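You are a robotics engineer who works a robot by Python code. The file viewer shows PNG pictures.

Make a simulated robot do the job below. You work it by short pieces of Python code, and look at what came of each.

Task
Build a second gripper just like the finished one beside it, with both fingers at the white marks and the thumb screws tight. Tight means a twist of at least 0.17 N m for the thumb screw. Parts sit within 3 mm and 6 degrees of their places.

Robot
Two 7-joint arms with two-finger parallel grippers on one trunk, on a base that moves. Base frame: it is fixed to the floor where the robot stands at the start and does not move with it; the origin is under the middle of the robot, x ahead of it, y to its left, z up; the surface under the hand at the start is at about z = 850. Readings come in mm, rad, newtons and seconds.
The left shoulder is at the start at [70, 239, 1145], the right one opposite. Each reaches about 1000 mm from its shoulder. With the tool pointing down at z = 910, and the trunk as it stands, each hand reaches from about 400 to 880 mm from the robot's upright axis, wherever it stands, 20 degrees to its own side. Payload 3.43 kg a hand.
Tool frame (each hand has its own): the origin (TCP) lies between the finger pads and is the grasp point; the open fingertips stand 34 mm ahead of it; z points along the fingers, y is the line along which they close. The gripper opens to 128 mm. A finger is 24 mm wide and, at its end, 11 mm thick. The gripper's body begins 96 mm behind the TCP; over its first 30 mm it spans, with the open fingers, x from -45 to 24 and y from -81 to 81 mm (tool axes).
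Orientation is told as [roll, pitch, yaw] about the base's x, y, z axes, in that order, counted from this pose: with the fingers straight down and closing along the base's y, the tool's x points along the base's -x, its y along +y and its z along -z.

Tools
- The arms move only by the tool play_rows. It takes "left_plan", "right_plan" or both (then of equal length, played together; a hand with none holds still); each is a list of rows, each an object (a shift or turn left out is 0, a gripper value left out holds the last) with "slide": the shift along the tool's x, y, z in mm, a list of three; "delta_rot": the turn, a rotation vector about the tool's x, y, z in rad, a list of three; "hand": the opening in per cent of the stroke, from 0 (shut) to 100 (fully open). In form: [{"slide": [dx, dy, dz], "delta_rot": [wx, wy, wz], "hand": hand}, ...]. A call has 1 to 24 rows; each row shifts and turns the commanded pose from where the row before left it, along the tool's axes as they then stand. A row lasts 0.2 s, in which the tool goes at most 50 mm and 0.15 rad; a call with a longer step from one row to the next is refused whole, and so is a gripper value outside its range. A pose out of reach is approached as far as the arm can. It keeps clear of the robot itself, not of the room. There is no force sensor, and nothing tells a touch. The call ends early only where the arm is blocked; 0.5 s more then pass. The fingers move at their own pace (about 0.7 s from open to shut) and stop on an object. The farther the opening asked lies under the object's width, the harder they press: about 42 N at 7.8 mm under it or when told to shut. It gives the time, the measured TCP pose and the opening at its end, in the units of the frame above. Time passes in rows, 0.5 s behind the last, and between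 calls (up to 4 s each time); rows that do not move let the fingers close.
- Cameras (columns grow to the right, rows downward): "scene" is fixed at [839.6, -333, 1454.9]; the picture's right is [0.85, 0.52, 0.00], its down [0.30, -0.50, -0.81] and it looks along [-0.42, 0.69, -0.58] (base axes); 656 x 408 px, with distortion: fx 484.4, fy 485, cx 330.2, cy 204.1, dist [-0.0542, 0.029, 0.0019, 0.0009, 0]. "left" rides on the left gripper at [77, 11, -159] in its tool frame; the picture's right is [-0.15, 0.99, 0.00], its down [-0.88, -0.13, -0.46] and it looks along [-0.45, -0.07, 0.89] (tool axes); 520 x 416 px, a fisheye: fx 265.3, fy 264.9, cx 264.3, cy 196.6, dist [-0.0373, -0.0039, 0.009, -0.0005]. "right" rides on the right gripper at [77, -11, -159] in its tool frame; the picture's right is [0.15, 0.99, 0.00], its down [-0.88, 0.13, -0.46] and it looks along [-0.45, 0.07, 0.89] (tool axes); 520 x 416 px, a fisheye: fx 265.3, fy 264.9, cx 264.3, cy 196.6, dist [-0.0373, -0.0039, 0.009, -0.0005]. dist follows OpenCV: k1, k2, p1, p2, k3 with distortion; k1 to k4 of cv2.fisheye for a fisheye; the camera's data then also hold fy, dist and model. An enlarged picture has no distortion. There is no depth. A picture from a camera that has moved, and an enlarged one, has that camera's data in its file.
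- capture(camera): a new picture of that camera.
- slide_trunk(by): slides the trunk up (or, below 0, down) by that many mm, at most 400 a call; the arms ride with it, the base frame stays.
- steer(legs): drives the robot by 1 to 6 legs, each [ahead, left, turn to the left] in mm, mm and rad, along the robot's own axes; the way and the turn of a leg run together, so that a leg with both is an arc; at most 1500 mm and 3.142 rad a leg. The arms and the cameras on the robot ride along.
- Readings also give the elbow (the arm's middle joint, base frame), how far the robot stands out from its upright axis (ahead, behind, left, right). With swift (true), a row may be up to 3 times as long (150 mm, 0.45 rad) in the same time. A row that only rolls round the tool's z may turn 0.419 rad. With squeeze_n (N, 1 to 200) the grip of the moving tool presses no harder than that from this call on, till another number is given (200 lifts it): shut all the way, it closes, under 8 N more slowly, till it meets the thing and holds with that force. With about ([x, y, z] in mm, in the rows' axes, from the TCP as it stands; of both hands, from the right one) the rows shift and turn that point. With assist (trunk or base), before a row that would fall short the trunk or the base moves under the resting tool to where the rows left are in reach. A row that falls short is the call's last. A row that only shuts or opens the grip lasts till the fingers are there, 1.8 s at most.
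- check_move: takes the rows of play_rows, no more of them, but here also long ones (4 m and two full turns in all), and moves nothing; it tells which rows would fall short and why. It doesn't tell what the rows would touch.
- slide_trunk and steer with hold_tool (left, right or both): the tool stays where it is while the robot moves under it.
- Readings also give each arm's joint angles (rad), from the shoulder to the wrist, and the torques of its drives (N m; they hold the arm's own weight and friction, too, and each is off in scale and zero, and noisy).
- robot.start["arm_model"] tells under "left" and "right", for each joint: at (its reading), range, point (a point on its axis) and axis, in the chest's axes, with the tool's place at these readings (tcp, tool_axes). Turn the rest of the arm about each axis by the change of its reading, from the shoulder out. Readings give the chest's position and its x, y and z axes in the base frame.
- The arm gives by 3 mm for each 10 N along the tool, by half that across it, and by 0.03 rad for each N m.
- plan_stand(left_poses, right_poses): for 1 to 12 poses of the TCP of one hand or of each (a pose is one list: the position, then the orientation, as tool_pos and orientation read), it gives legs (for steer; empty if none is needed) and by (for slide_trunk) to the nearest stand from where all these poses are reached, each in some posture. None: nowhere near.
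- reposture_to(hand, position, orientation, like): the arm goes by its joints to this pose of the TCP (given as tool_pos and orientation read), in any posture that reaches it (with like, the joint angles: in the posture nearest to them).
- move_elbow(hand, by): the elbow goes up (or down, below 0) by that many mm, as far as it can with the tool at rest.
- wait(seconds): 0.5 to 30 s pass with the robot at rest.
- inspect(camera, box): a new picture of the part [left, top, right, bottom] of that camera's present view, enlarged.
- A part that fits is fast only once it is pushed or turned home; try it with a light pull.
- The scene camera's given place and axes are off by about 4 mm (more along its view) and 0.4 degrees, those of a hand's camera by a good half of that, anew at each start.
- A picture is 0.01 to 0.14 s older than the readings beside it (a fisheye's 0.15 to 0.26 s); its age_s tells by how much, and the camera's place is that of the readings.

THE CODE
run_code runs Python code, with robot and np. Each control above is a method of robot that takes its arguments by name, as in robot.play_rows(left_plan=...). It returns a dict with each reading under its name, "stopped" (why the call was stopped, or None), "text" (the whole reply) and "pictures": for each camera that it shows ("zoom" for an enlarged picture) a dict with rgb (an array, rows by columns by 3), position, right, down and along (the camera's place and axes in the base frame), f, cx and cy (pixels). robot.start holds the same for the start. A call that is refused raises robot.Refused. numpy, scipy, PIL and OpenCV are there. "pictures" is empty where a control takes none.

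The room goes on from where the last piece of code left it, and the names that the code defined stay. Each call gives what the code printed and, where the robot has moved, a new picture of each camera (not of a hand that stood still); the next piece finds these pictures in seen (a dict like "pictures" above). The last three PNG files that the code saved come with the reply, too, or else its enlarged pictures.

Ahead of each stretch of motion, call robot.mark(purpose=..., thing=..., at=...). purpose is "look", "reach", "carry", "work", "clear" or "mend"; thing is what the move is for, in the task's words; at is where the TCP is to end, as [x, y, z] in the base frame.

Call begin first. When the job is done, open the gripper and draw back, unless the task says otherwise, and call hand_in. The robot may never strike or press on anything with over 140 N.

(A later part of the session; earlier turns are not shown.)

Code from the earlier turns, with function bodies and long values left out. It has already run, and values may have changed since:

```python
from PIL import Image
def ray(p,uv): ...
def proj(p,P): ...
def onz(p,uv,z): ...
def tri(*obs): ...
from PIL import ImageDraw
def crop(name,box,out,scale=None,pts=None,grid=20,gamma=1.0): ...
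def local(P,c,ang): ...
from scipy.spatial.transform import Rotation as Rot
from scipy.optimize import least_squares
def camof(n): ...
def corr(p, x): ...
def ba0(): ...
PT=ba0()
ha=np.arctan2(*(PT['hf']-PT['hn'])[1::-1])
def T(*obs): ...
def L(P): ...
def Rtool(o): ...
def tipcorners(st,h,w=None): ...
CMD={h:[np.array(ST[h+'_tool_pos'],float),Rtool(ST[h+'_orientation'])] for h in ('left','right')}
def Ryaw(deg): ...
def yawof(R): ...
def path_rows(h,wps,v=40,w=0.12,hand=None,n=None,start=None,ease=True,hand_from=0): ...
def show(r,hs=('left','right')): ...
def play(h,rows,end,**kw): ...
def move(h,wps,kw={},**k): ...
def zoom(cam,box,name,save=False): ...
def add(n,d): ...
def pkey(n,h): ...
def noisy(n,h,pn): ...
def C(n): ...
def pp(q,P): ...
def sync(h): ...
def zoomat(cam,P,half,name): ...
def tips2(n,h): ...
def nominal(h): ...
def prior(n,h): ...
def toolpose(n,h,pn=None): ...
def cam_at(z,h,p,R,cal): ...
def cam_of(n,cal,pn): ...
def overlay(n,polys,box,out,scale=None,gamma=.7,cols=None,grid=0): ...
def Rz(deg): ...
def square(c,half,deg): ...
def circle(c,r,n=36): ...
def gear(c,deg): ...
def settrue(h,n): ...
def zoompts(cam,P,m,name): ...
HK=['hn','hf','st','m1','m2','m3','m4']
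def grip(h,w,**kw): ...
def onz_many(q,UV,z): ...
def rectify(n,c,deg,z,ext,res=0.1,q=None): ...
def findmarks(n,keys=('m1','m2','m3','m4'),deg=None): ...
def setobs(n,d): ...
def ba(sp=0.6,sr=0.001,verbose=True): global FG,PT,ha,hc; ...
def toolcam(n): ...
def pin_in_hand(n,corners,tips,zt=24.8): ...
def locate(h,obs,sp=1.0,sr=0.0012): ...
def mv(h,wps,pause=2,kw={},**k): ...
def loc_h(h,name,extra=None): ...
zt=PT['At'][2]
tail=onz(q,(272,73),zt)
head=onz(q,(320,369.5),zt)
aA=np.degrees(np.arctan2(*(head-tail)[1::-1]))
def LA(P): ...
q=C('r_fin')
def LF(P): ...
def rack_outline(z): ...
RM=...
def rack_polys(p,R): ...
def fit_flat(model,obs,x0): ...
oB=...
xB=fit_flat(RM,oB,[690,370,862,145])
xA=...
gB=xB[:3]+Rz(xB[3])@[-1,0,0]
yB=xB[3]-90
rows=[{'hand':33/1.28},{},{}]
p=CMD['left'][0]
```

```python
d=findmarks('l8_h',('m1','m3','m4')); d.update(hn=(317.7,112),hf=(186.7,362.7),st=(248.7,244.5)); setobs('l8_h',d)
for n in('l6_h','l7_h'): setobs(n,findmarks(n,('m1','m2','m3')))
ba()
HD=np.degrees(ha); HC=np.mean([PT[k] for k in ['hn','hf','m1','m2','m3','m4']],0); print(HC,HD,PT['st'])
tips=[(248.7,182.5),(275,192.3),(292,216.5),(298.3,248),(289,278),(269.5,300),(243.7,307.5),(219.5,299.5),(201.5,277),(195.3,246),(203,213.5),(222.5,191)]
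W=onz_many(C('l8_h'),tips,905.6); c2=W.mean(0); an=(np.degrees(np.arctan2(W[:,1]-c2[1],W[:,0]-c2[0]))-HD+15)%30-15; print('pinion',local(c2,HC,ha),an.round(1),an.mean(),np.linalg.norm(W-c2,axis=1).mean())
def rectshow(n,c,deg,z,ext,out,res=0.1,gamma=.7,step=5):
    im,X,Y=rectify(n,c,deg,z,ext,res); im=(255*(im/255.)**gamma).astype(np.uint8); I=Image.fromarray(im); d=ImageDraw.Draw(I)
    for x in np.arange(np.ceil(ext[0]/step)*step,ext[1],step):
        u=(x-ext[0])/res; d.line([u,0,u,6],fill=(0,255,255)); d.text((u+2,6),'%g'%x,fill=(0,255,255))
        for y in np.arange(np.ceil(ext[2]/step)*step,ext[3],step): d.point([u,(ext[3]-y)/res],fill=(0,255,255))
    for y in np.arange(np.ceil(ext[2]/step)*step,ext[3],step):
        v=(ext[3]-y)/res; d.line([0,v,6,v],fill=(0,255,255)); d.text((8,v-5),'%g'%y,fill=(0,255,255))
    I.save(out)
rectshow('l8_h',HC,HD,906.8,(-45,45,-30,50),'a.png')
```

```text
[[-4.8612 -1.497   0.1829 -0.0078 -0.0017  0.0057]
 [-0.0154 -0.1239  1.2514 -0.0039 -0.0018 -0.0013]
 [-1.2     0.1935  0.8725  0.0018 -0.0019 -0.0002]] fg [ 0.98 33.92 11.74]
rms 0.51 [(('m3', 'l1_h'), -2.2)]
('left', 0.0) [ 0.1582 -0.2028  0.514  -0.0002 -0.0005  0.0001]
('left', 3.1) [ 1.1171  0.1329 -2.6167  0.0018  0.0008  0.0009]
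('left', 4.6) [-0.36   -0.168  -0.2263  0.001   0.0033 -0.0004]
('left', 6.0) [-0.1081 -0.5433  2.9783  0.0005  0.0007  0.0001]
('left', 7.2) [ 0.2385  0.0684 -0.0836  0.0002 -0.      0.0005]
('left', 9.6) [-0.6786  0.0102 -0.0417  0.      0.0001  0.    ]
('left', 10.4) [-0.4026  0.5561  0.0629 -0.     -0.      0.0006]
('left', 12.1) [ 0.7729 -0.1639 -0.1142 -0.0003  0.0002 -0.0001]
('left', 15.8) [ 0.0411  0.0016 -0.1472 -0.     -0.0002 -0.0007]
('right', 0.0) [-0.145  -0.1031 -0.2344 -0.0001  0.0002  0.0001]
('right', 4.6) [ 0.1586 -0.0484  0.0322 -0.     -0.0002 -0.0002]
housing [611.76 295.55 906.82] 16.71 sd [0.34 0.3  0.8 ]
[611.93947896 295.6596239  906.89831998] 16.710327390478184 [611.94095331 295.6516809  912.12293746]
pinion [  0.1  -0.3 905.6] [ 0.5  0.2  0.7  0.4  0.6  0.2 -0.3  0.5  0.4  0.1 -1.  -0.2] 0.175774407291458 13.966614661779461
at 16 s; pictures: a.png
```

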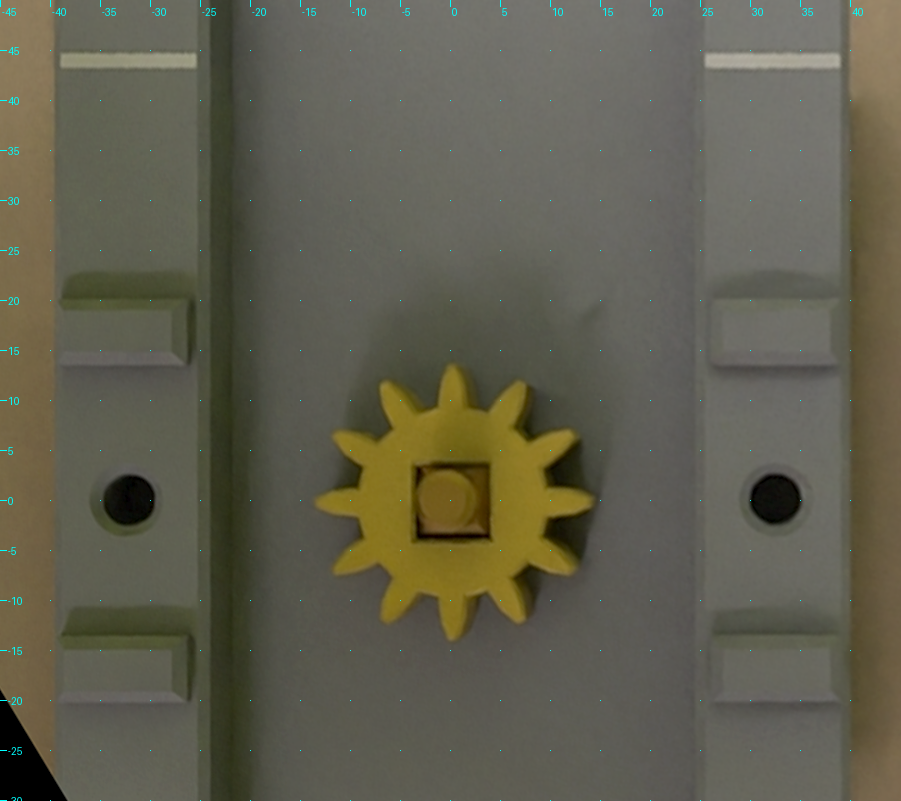

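```python
oB['l8_b']={'hb':(321,153),'tb':(101,187.5),'in':(288,188.5),'top':(314,274.5),'t8':(124.5,228),'t0':(277.5,204.5)}
xB=fit_flat(RM,oB,xB)
gB=xB[:3]+Rz(xB[3])@[-1,0,0]; yB=xB[3]-90
settrue('left','l8_b')
rows,end=path_rows('left',[((gB[0],gB[1],923.6),yB)],v=16)
r=play('left',rows,end)
r=grip('left',0,squeeze_n=40)
zoom('left',[165,105,315,215],'l9_b')
overlay('l9_b',rack_polys(xB[:3],Rz(xB[3])),(0,0,520,520),'a.png',scale=2,grid=20)
```

```text
fit [690.65 367.16 863.1  146.85] res [-0.9 -0.5 -0.9  1.1  0.1  1.3 -0.2  1.4 -0.3  0.6 -1.1  0.3  0.7  0.3  0.  -0.6  0.9 -0.9  0.2 -1.8  1.6  0.7  0.   0.  -0.   0.5 -0.1 -0.4  0.
  0.8 -0.  -0.1 -0.5 -0.3]
left t 17.3 pos [691.8 366.6 923.7] rpy [-0.06  0.06 56.78] w 32.7 | err [ 0.3 -0.   0.1] [-0.08 -0.02 -0.07] 
   q [1.803, 0.784, -1.916, 1.405, 1.759, -1.421, 1.569] tau [24.49, -2.04, 10.73, -2.2, 0.15, -0.01, 0.14]
left t 17.9 pos [691.6 367.  923.4] rpy [-0.06  0.06 56.78] w 13.0 | err [ 0.1  0.4 -0.2] [-0.08 -0.02 -0.07] 
   q [1.803, 0.785, -1.916, 1.405, 1.759, -1.419, 1.567] tau [24.88, -1.58, 10.37, -1.45, 0.19, -0.15, 0.23]
at 18 s; pictures: scene, left, a.png
```

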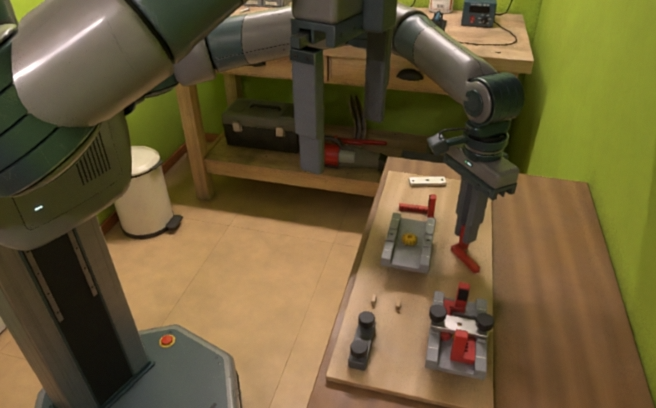

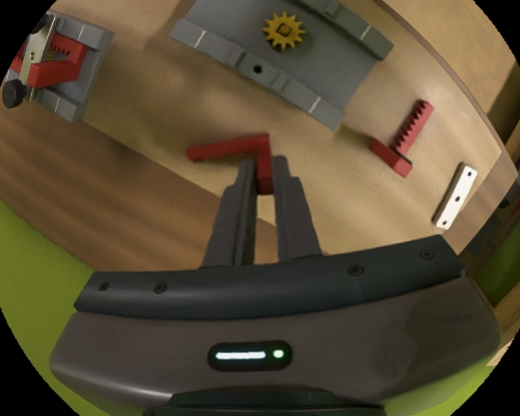

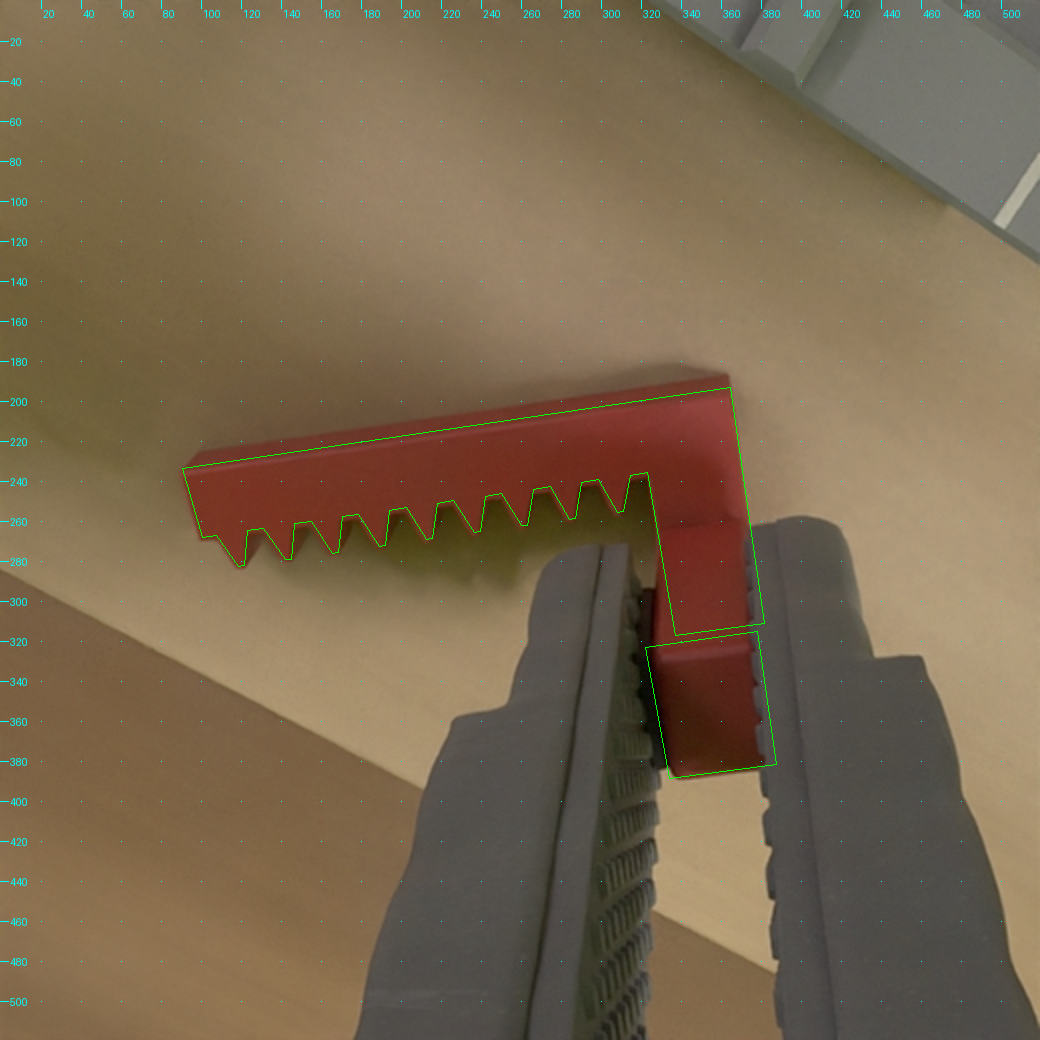

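```python
pt,Rt=toolpose('l9_b','left')
rk_p=Rt.T@(xB[:3]-pt); rk_R=Rt.T@Rz(xB[3]); print(rk_p)
def tool_for(obj_p,obj_R,rel_p,rel_R):
    R=obj_R@rel_R.T; return np.array(obj_p)-R@rel_p,R
def Hp(x,y,z): return np.array([HC[0],HC[1],0])+Rz(HD)@[x,y,z]
FLOOR=895.8
tp,tR=tool_for(Hp(-0.1,44.5,913),Rz(HD+90),rk_p,rk_R); print(tp,yawof(tR))
robot.mark(purpose='carry',thing='first finger (rack)',at=[tp[0],tp[1],956])
settrue('left','l9_b'); p=CMD['left'][0]
r=mv('left',[(p+[0,0,52],yB-2),((p+tp)*[.5,.5,0]+[0,0,990],37),(tp,yawof(tR))],v=32,w=0.12)
p,R=loc_h('left','l10_h')
zoom('left',[165,105,315,215],'l10_b')
overlay('l10_b',rack_polys(p+R@rk_p,R@rk_R)+[gear(Hp(.1,-.3,905.6),HD+.2)],(0,0,520,520),'a.png',scale=2,grid=20)
crop('l10_h',(0,0,520,520),'b.png',scale=2,pts=proj(C('l10_h'),[PT[k] for k in HK]),gamma=.7)
```

```text
[ 0.34079122  1.04105043 60.78194932]
[599.62371669 337.3560208  973.78249917] 16.58365911070472
left t 20.6 pos [599.6 337.5 972.6] rpy [ 0.17  0.11 16.9 ] w 13.0 | err [-0.   0.1 -1.2] [0.13 0.16 0.32] 
   q [1.897, 0.916, -1.855, 1.778, 1.756, -1.51, 1.122] tau [20.79, -3.14, 11.37, -1.97, 0.22, -0.12, 0.18]
  skip l10_h m3 2.0 5.9
located [600.83 336.94 974.15] rpy [ 0.16  0.06 17.09] corr [ 1.5747 -0.048   0.4184 -0.0001 -0.0003  0.0019] res [-0.9 -0.4 -0.1 -0.4  1.2  1.1]
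at 21 s; pictures: scene, left, a.png, b.png
```

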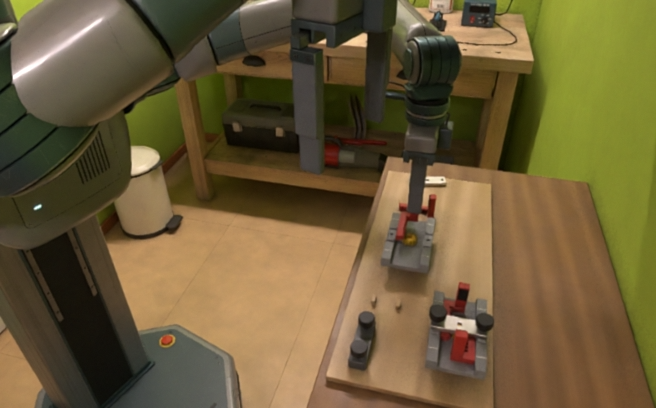

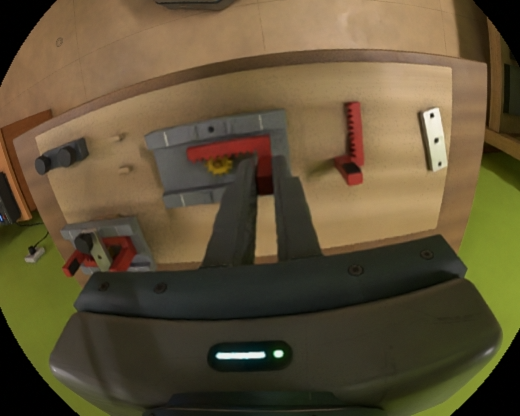

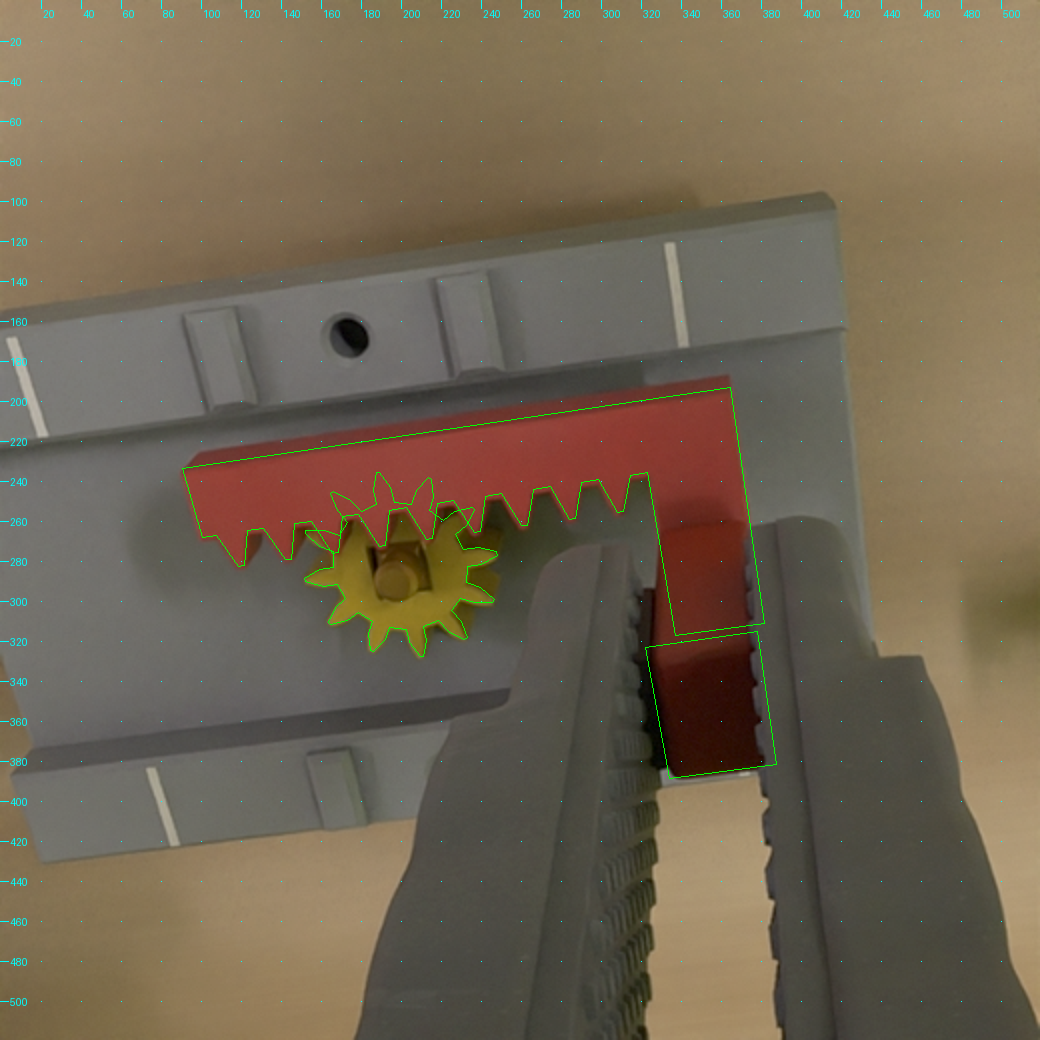

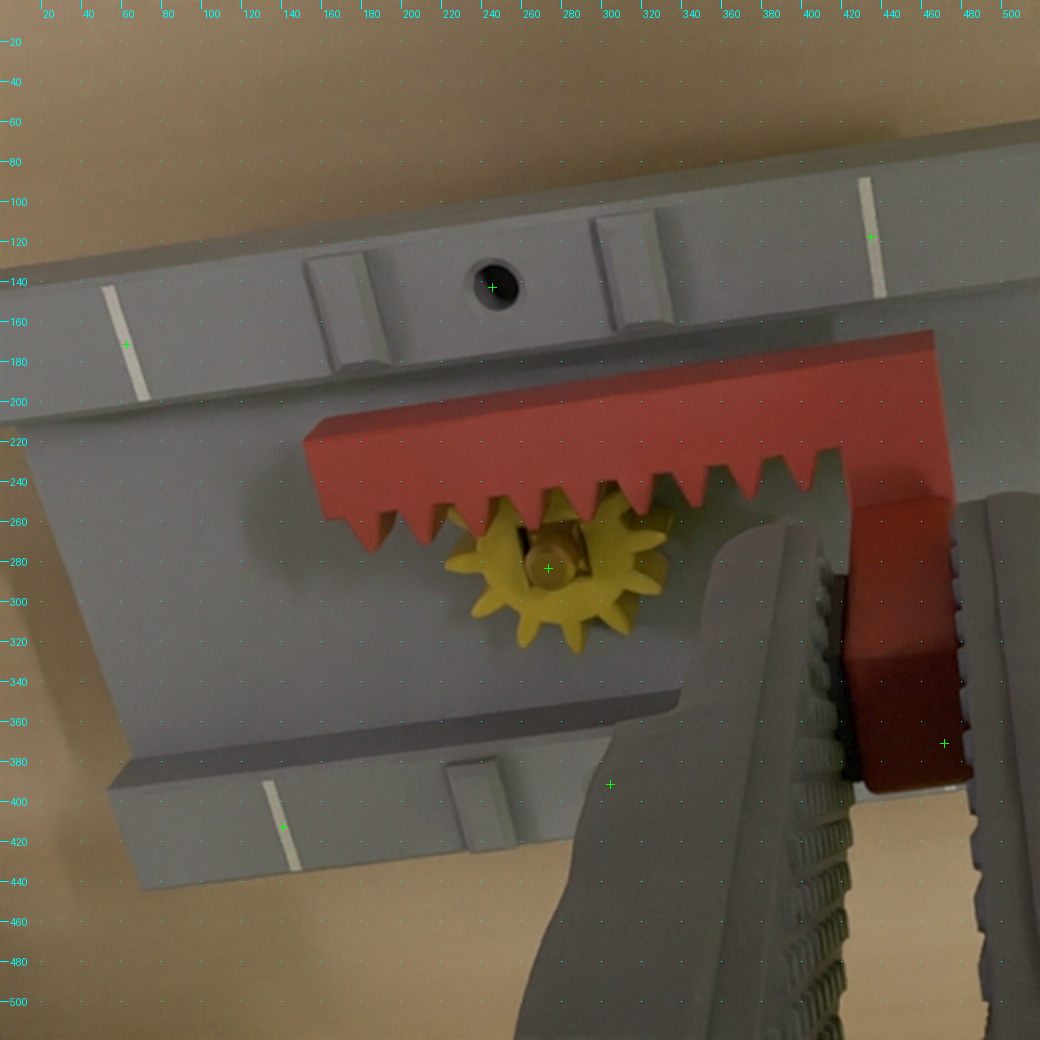

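```python
def fit_inhand(model,obs,p0,R0,sp=(2,2,0.7),sr=0.01):
    def res(x):
        p=p0+x[:3]; R=Rot.from_rotvec(x[3:]).as_matrix()@R0
        return np.r_[np.concatenate([(pp(toolcam(n),p+R@np.array(model[k],float))-uv)/0.7 for n,d in obs.items() for k,uv in d.items()]),x[:3]/sp,x[3:]/sr]
    s=least_squares(res,np.zeros(6),x_scale=[1,1,1,.01,.01,.01]); print('in hand',s.x[:3].round(2),np.degrees(s.x[3:]).round(2),'res',s.fun[:-6].round(1))
    return p0+s.x[:3],Rot.from_rotvec(s.x[3:]).as_matrix()@R0
rk_p,rk_R=fit_inhand(RM,{'l10_h':{'hb':(467.5,175),'hb0':(465.7,164.2),'tb':(151,219.3),'tb0':(161.5,208.3),'t8':(185,274.7),'t0':(402.3,244.3),'t4':(292.7,260),'in':(419.7,223.3),'tr':(162,259)}},rk_p,rk_R)
def rackrep(p,R):
    P=p+R@rk_p; Rr=R@rk_R
    f=lambda k: (Rz(-HD)@(P+Rr@np.array(k,float)-[HC[0],HC[1],0])).round(2)
    print('post',f((0,0,0)),'back head',f((6,23.8,0)),'back tail',f((-64.5,23.8,0)),'gap',f((-44.85,12,0)))
rackrep(p,R)
```

```text
in hand [-0.62 -0.38  0.03] [ 0.56 -0.14  0.5 ] res [-0.8 -0.7  0.3 -0.6 -0.2  0.1  0.9 -1.6 -0.6  1.3  1.   1.5  0.5  0.8 -1.3 -0.5  0.3 -0.3]
post [  1.43  43.56 913.34] back head [-22.37  49.56 913.28] back tail [-22.36 -20.94 913.76] gap [-10.56  -1.29 913.64]
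at 21 s; pictures: none, as the robot has not moved
```

```python
CMD['left']=[p,R]
def shift_h(d): return Rz(HD)@np.array(d,float)
r=mv('left',[(p+shift_h([-1.5,1.0,-5.3]),R)],n=2,ease=False)
p,R=loc_h('left','l11_h'); rackrep(p,R)
crop('l11_h',(100,120,500,360),'b.png',scale=2,gamma=.7)
```

```text
left t 21.5 pos [599.  338.4 966.6] rpy [ 0.06  0.23 17.02] w 13.0 | err [-0.1  0.9 -2.2] [-0.14  0.13 -0.07] 
   q [1.908, 0.918, -1.883, 1.784, 1.758, -1.491, 1.121] tau [21.54, -3.93, 10.86, -1.67, 0.25, 0.04, 0.2]
  skip l11_h m3 5.6 1.5
located [598.67 337.99 967.83] rpy [ 0.06  0.12 16.99] corr [ 0.4816 -0.1872  0.8169 -0.     -0.0001  0.0003] res [-0.3  0.3 -0.3 -0.8  0.7  0.7]
post [ -0.4   45.08 907.02] back head [-24.19  51.11 906.97] back tail [-24.29 -19.38 907.57] gap [-12.46   0.25 907.4 ]
at 22 s; pictures: scene, left, b.png
```

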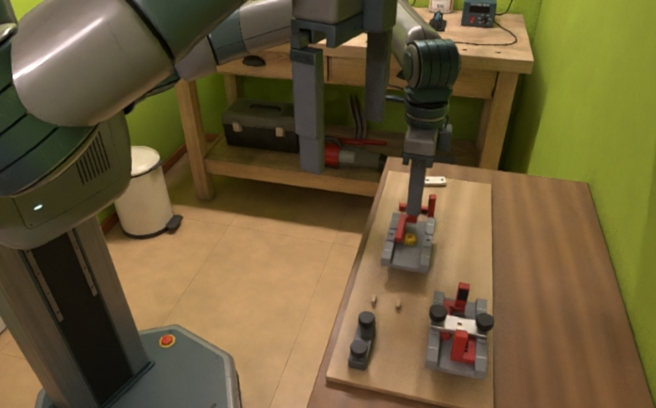

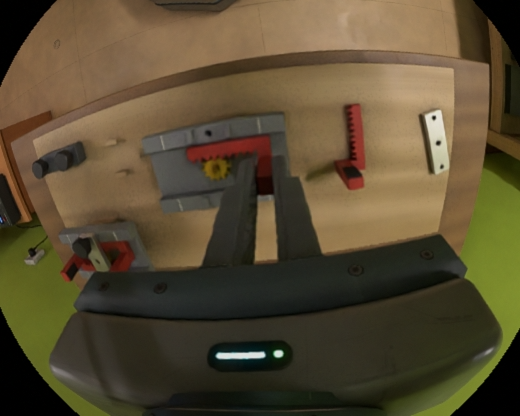

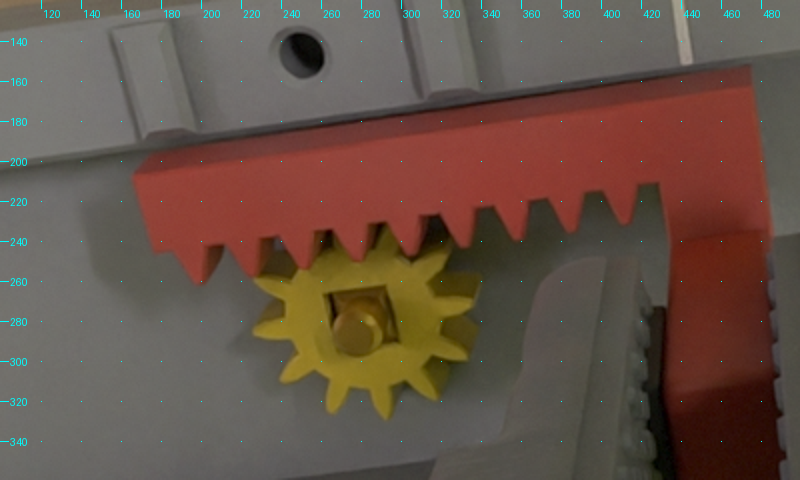

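```python
CMD['left']=[p,R]
r=mv('left',[(p+shift_h([0.35,-0.45,-1.5]),R),(p+shift_h([0.35,-0.45,-11.0]),R)],n=5,ease=False)
p,R=loc_h('left','l12_h'); rackrep(p,R)
overlay('l12_h',rack_polys(p+R@rk_p,R@rk_R),(100,100,520,400),'b.png',scale=2)
zoomat('scene',[Hp(0,15,905)],36,'s12'); crop('s12',(100,0,560,412),'a.png',scale=2,gamma=.8,grid=0)
```

```text
left t 23.0 pos [598.3 337.3 956.4] rpy [ 0.06  0.23 17.02] w 13.0 | err [-0.8 -0.4 -0.4] [-0.03  0.1   0.02] 
   q [1.888, 0.916, -1.887, 1.784, 1.744, -1.475, 1.124] tau [20.57, -3.54, 10.94, -1.7, 0.05, 0.06, 0.2]
  skip l12_h m3 10.3 1.5
located [599.36 337.19 957.33] rpy [ 0.07  0.14 17.01] corr [ 0.8058  0.4017  0.0826  0.0001 -0.0002  0.0003] res [-0.4  0.   0.2 -0.4  0.2  0.6]
post [  0.02  44.12 896.52] back head [-23.78  50.15 896.48] back tail [-23.86 -20.35 897.07] gap [-12.03  -0.71 896.9 ]
at 23 s; pictures: scene, left, b.png, a.png
```

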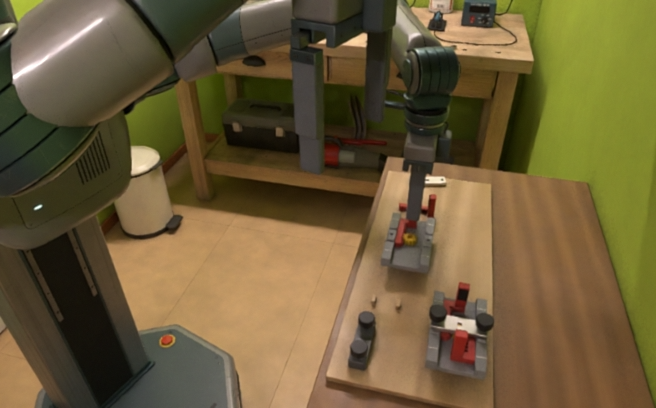

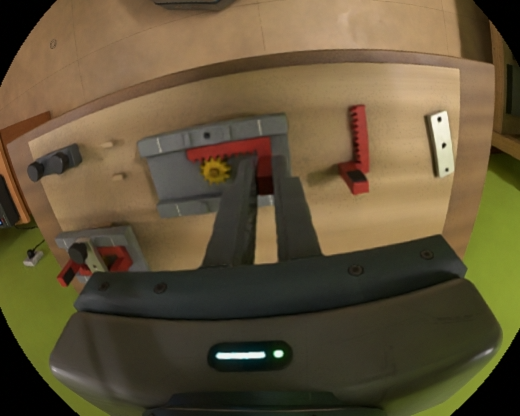

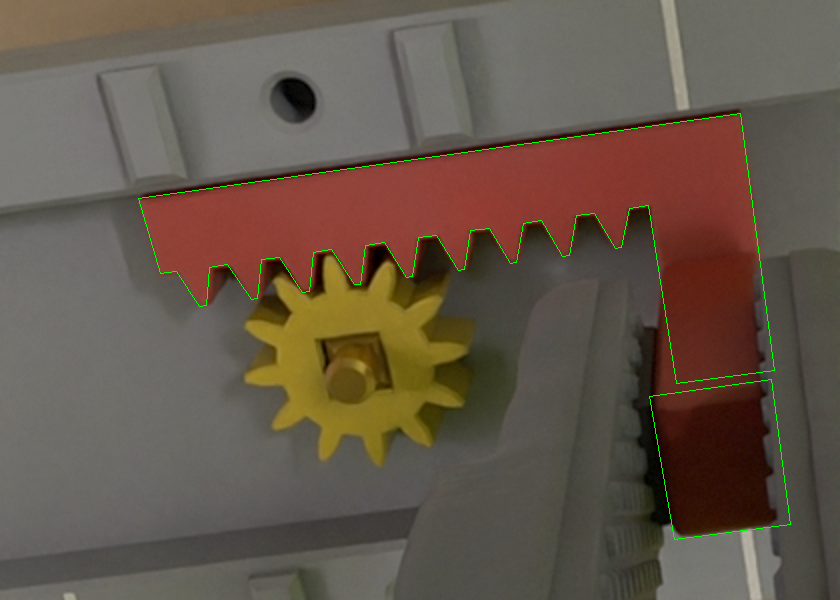

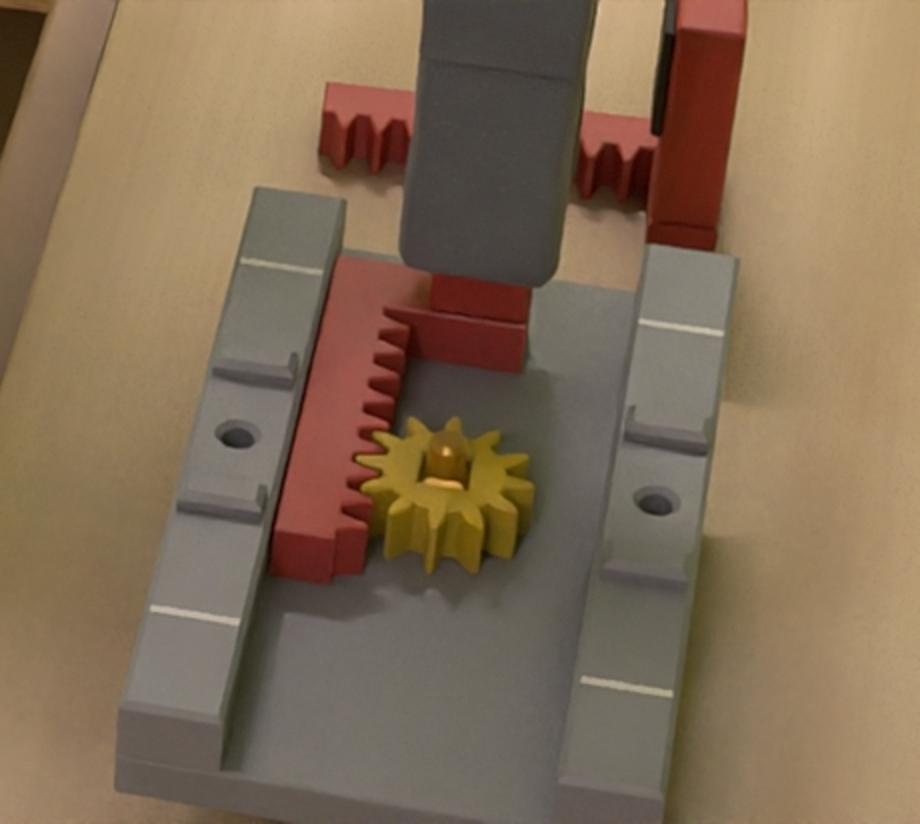

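```python
CMD['left']=[p,R]
rows,end=path_rows('left',[(p+shift_h([0,0.3,-0.7]),R)],n=1,ease=False)
robot.mark(purpose='clear',thing='first finger (rack)',at=[599,337,992])
r=play('left',rows+[{},{'hand':30/1.28}],end)
xA=fit_flat(RM,{'l1_a':{'hb':(320,369.5),'tb':(272,73),'in':(276,330),'top':(217,424.5),'t8':(214.5,102.5),'t0':(254,316)},'s_rackA':{'tb':(169,215.5),'top':(376,175)},'r_rackA':{'tb':(178.3,157),'top':(165,328)}},xA)
gA=xA[:3]+Rz(xA[3])@[-1,0,0]; yA=xA[3]+90
robot.mark(purpose='reach',thing='second finger (rack)',at=[gA[0],gA[1],923])
p=CMD['left'][0]
r=mv('left',[(p+[0,0,34],17.5),((600,365,997),45),((602,410,985),88),((gA[0],gA[1],962),yA)],v=35,w=0.15)
zoom('left',[215,100,375,230],'l13_a'); zoompts('left',[PT[k] for k in HK],10,'l13_h')
overlay('l13_a',rack_polys(xA[:3],Rz(xA[3])),(0,0,520,520),'a.png',scale=2,grid=20)
crop('l13_h',(0,0,520,520),'b.png',scale=2,pts=proj(C('l13_h'),[PT[k] for k in HK]),gamma=.7)
```

```text
left t 23.9 pos [598.9 336.8 956.2] rpy [ 0.06  0.11 17.02] w 29.7 | err [-0.4 -0.7 -0.4] [-0.   -0.02  0.  ] 
   q [1.887, 0.92, -1.887, 1.789, 1.74, -1.471, 1.127] tau [21.2, -3.0, 11.03, -1.6, 0.26, -0.13, 0.18]
fit [603.74 423.54 861.95  19.49] res [ 0.2 -0.5 -0.1  0.1 -0.4 -0.7 -0.1  0.3  0.2  0.1 -0.  -0.3  0.1 -0.3  0.9  0.   0.4  0.1 -0.3  0.3]
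left t 27.8 pos [602.2 424.  961.6] rpy [  0.06  -0.06 109.32] w 29.7 | err [-0.6  0.8 -0.4] [ 0.04  0.07 -0.17] 
   q [1.957, 1.023, -1.977, 1.691, 1.756, -1.473, 2.527] tau [19.36, -5.3, 11.0, -2.09, 0.09, 0.05, 0.15]
at 28 s; pictures: scene, left, a.png, b.png
```

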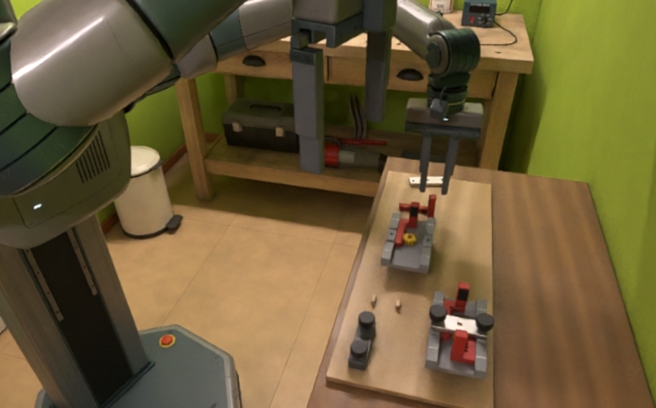

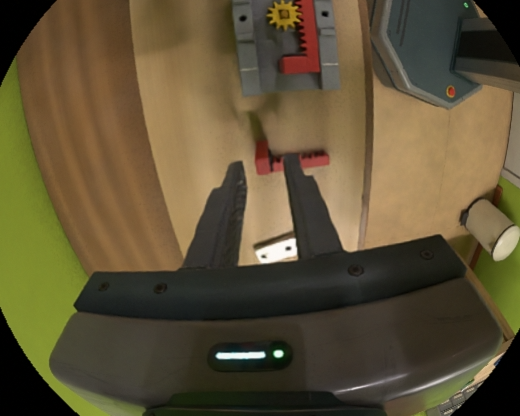

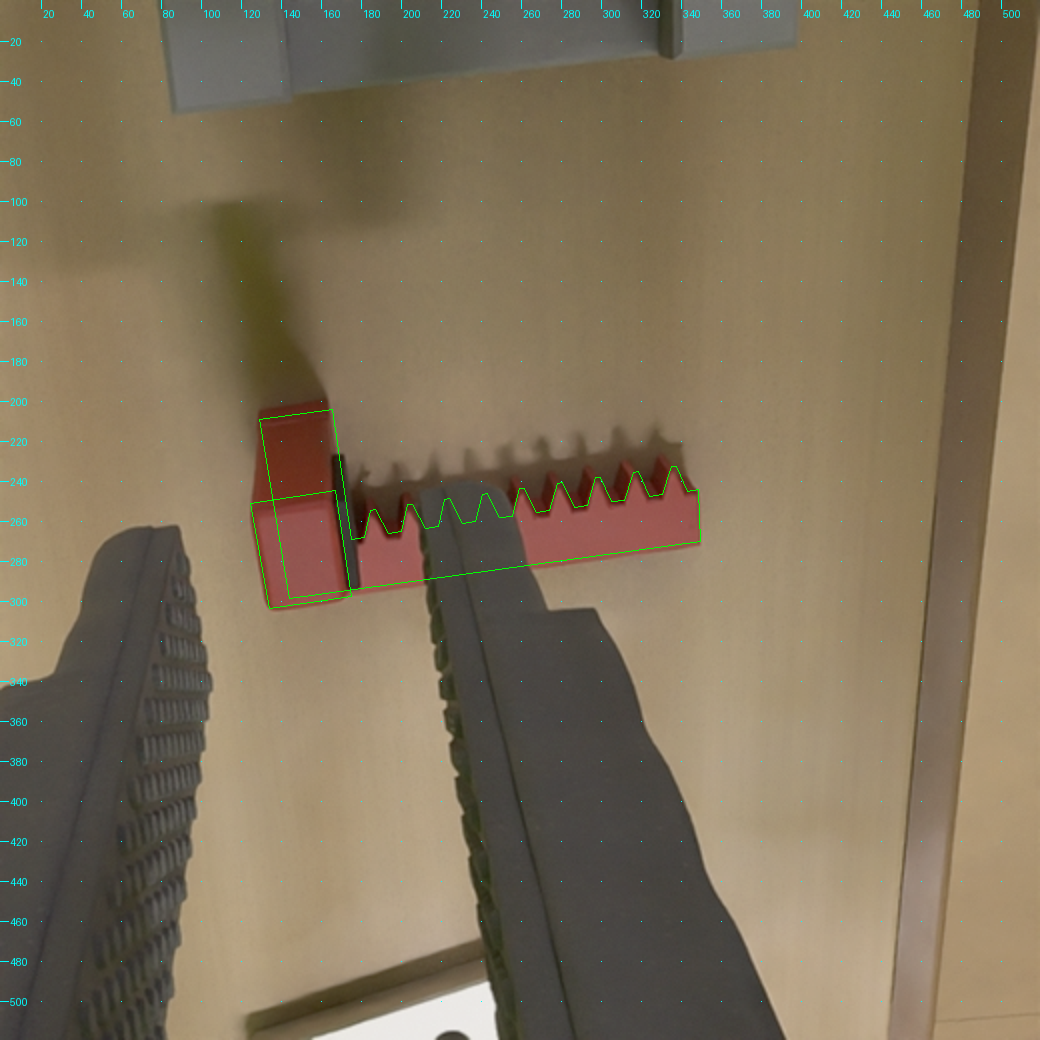

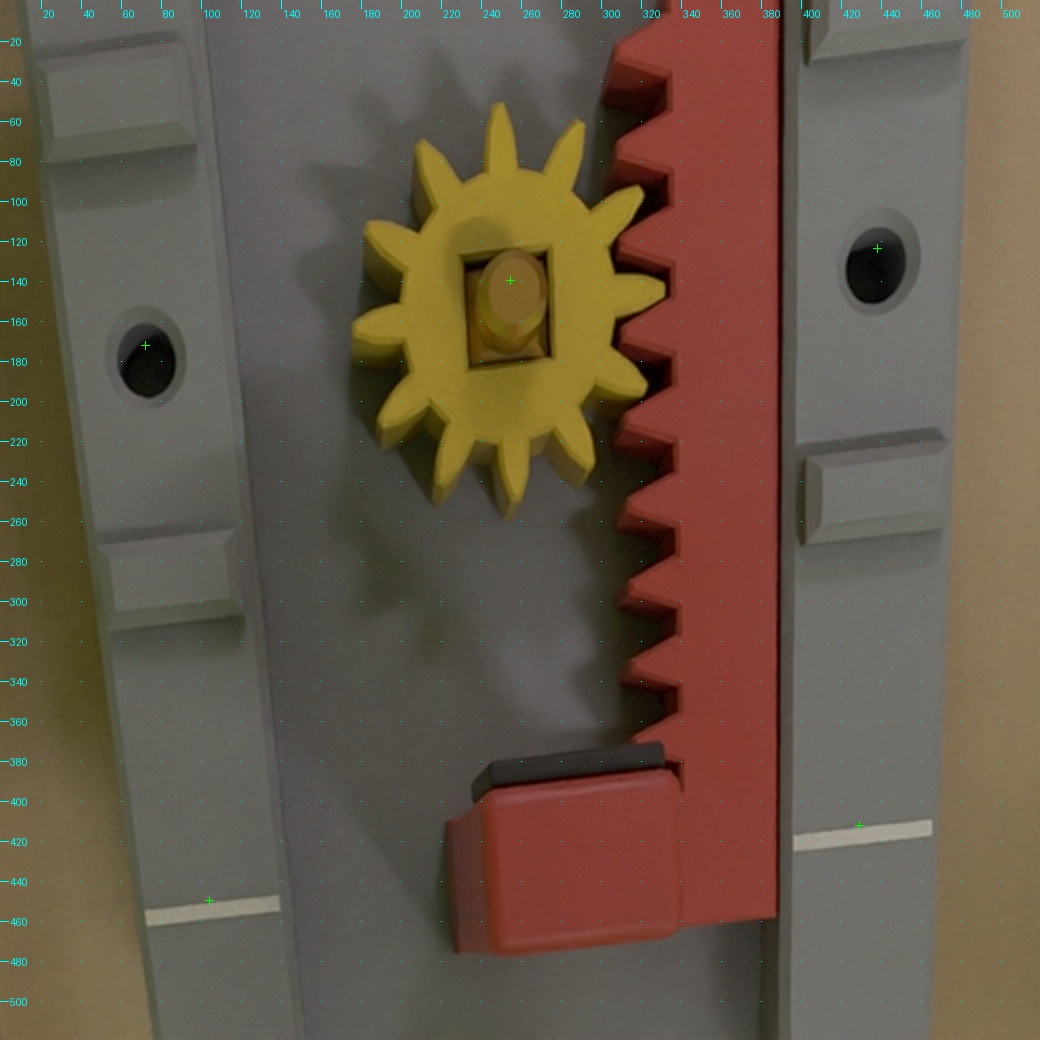

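```python
d=findmarks('l13_h',('m1','m3')); d.update(hn=(439,129.7),hf=(72,177.5),st=(257,143.5)); setobs('l13_h',d)
for n in('l10_h','l11_h','l12_h'): setobs(n,findmarks(n,('m1','m2','m4')))
setobs('l13_a',{'At':(349.3,270.3)})
ba()
HD=np.degrees(ha); HC=np.mean([PT[k] for k in ['hn','hf','m1','m2','m3','m4']],0); print(HC,HD,PT['st'])
tips=[(249,50.5),(289.5,60),(320.5,94),(331.7,144.3),(322,194),(294.5,230.5),(255.5,246.5),(217.5,238),(188.5,208),(175.5,161),(184,111.5),(210.5,69.5)]
W=onz_many(C('l13_h'),tips,905.7); c2=W.mean(0); an=(np.degrees(np.arctan2(W[:,1]-c2[1],W[:,0]-c2[0]))-HD+15)%30-15; print('pinion',local(c2,HC,ha),an.round(1),an.mean(),np.linalg.norm(W-c2,axis=1).mean())
print('rack head back',local(onz(C('l13_h'),(387,457.5),905.5),HC,ha))
xA=fit_flat(RM,{'l1_a':{'hb':(320,369.5),'tb':(272,73),'in':(276,330),'top':(217,424.5),'t8':(214.5,102.5),'t0':(254,316)},'s_rackA':{'tb':(169,215.5),'top':(376,175)},'l13_a':{'tb':(349.3,270.3),'top':(149.5,275)}},xA)
gA=xA[:3]+Rz(xA[3])@[-1,0,0]; yA=xA[3]+90
settrue('left','l13_a')
rows,end=path_rows('left',[((gA[0],gA[1],923.2),yA)],v=16)
r=play('left',rows,end)
r=grip('left',0,squeeze_n=40)
zoom('left',[225,110,365,215],'l14_a')
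overlay('l14_a',rack_polys(xA[:3],Rz(xA[3])),(0,0,520,520),'a.png',scale=2,grid=20)
```

```text
[[-5.2617 -1.6718  0.1103 -0.0079 -0.0015  0.0058]
 [-0.0136 -0.5304  1.1379 -0.0059 -0.0018 -0.0014]
 [-0.956  -0.1232  0.6614  0.0014 -0.0023 -0.0001]] fg [ 0.99 33.92 11.75]
rms 0.58 [(('hf', 'l3_h'), 2.1), (('hf', 'l13_h'), 2.0), (('m3', 'l1_h'), -2.1), (('At', 'l13_a'), 2.3)]
('left', 0.0) [-0.2928 -0.1492  0.0624 -0.      0.0001  0.    ]
('left', 3.1) [ 0.7186  0.1635 -2.8109  0.0018  0.0009  0.0008]
('left', 4.6) [-0.658  -0.0876 -0.2646  0.0007  0.0034 -0.0005]
('left', 6.0) [-0.3003 -0.4558  2.93    0.0001  0.0009 -0.0001]
('left', 7.2) [ 0.0476  0.1596 -0.1085 -0.     -0.      0.0004]
('left', 9.6) [-0.9779  0.0819 -0.0992  0.      0.0001 -0.0001]
('left', 10.4) [-0.6914  0.633  -0.0338 -0.      0.      0.0006]
('left', 12.1) [ 0.5212 -0.091  -0.2133 -0.0003  0.0002 -0.0002]
('left', 15.8) [-0.22    0.0278  0.0369 -0.     -0.0001 -0.0011]
('left', 20.6) [ 1.2256  0.0297  0.327  -0.0001 -0.0004  0.0021]
('left', 21.5) [ 0.2089 -0.1341  0.6177 -0.0001 -0.     -0.0001]
('left', 23.0) [ 0.5603  0.4587 -0.0483  0.0002 -0.0001 -0.0003]
('left', 27.8) [ 0.1936 -0.7333 -0.3888  0.0004  0.0004 -0.0003]
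('right', 0.0) [-0.3621 -0.1809 -0.1569 -0.0001  0.0001  0.0001]
('right', 4.6) [ 0.0822 -0.0447  0.0162 -0.     -0.0001 -0.0001]
housing [611.52 295.63 906.71] 16.71 sd [0.28 0.25 0.78]
[611.66160365 295.72753438 906.81315183] 16.713860607760463 [611.64675446 295.63718922 912.03980084]
pinion [  0.1  -0.5 905.7] [-0.5 -0.5 -0.9 -1.2 -0.7 -0.1 -1.6 -2.  -1.2 -1.  -0.3 -0.9] -0.9023446896940297 13.741407145019368
rack head back [-23.9  50.2 905.5]
fit [603.64 423.53 861.53  19.45] res [-0.2 -0.5 -0.4  0.5 -0.8 -0.7 -0.4  0.5 -0.   0.4 -0.4 -0.3  0.4  0.8  1.1  1.2  0.6  1.5  1.4  2.3]
left t 29.2 pos [602.5 424.6 922.6] rpy [  0.11  -0.06 109.32] w 29.7 | err [-0.2  1.4 -0.6] [ 0.02  0.13 -0.13] 
   q [1.887, 1.028, -1.984, 1.698, 1.712, -1.41, 2.532] tau [19.45, -4.39, 11.03, -1.35, 0.06, 0.07, 0.24]
left t 29.8 pos [602.5 423.8 921.2] rpy [ -0.34   0.   109.38] w 12.5 | err [-0.2  0.6 -2. ] [ 0.11 -0.32 -0.07] 
   q [1.888, 1.031, -1.984, 1.707, 1.703, -1.407, 2.539] tau [19.75, -3.76, 10.58, -1.27, 0.29, -0.17, 0.18]
at 30 s; pictures: scene, left, a.png
```

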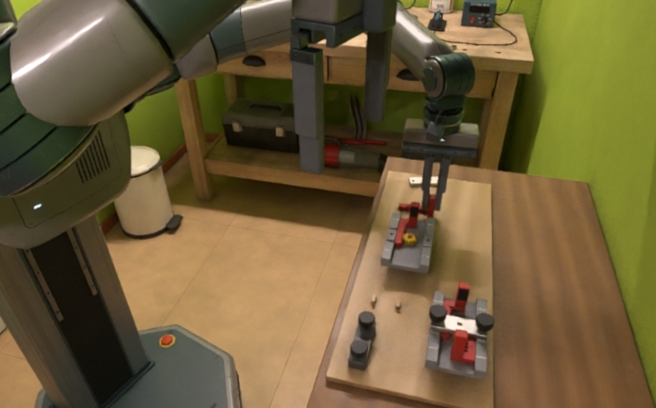

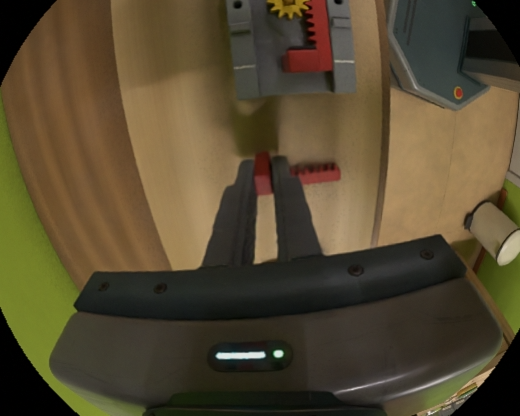

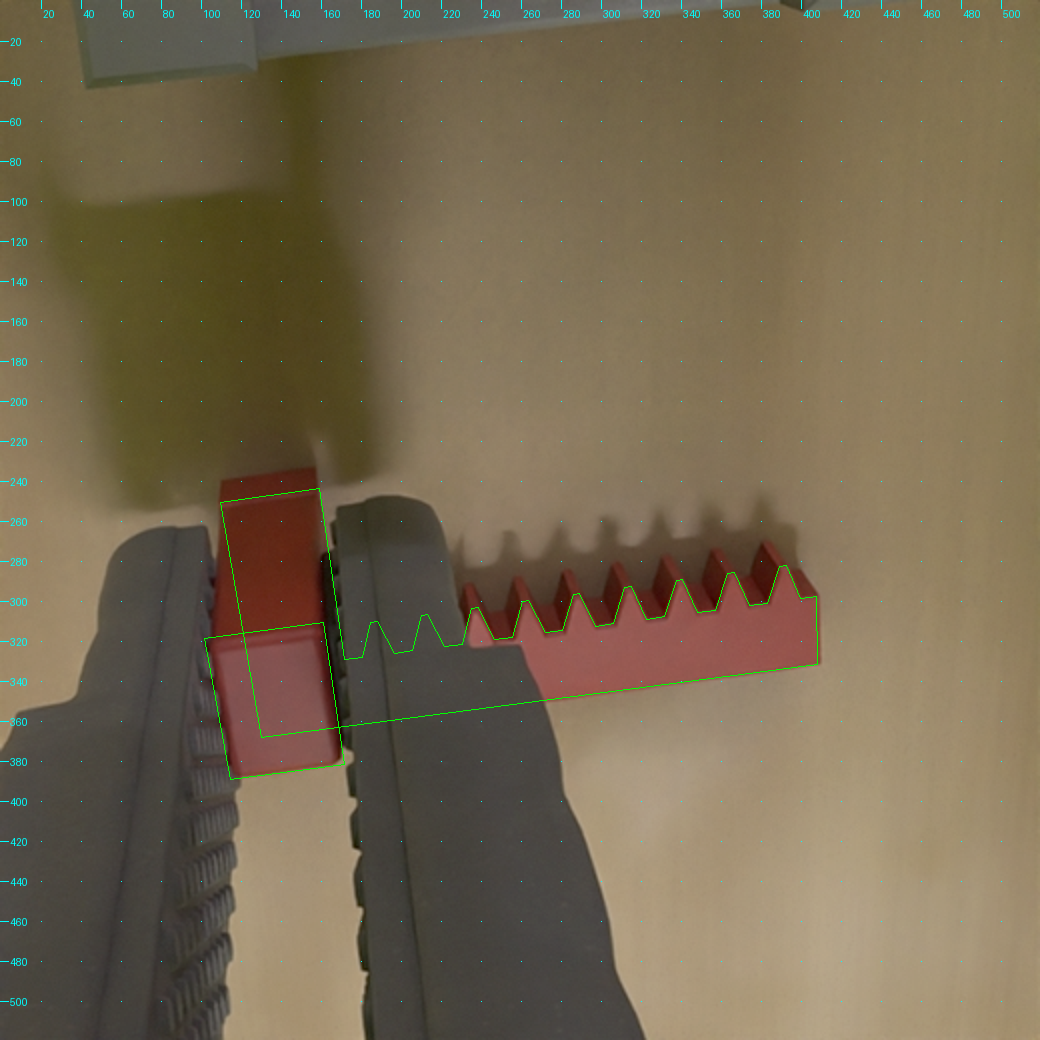

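```python
pt,Rt=toolpose('l14_a','left')
rk_p=Rt.T@(xA[:3]+[0,0,.3]-pt); rk_R=Rt.T@Rz(xA[3]); print(rk_p)
tp,tR=tool_for(Hp(0.1,-45.2,913),Rz(HD-90),rk_p,rk_R); print(tp,yawof(tR))
robot.mark(purpose='carry',thing='second finger (rack)',at=[tp[0],tp[1],955])
settrue('left','l14_a'); p=CMD['left'][0]
r=mv('left',[(p+[2,-2,60],yA-6),(Hp(24,88,1020),80),(Hp(12,10,1024),38),(Hp(1,-42,1000),18),(tp,yawof(tR))],v=38,w=0.15)
p,R=loc_h('left','l15_h')
zoom('left',[225,110,365,215],'l15_a')
overlay('l15_a',rack_polys(p+R@rk_p,R@rk_R)+[gear(Hp(.1,-.4,905.6),HD-.6)],(0,0,520,520),'a.png',scale=2,grid=20)
crop('l15_h',(0,0,520,520),'b.png',scale=2,pts=proj(C('l15_h'),[PT[k] for k in HK]),gamma=.7)
```

```text
[ 0.589298   -0.64114775 60.25810823]
[624.95605861 253.59482356 973.2534944 ] 16.562876772216658
left t 33.9 pos [625.5 254.8 973.9] rpy [-0.11  0.4  16.84] w 12.5 | err [0.5 1.2 0.6] [-0.23  0.35  0.28] 
   q [1.864, 0.74, -1.824, 1.709, 1.778, -1.491, 1.227] tau [23.19, -1.51, 10.99, -1.73, 0.14, 0.0, 0.22]
  skip l15_h m4 2.7 2.2
located [626.06 254.2  973.96] rpy [-0.07  0.31 16.83] corr [ 0.4741 -0.0376  0.07    0.0001 -0.0003 -0.0005] res [-0.3 -0.5  0.5 -0.2 -0.2  0.8]
at 34 s; pictures: scene, left, a.png, b.png
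```

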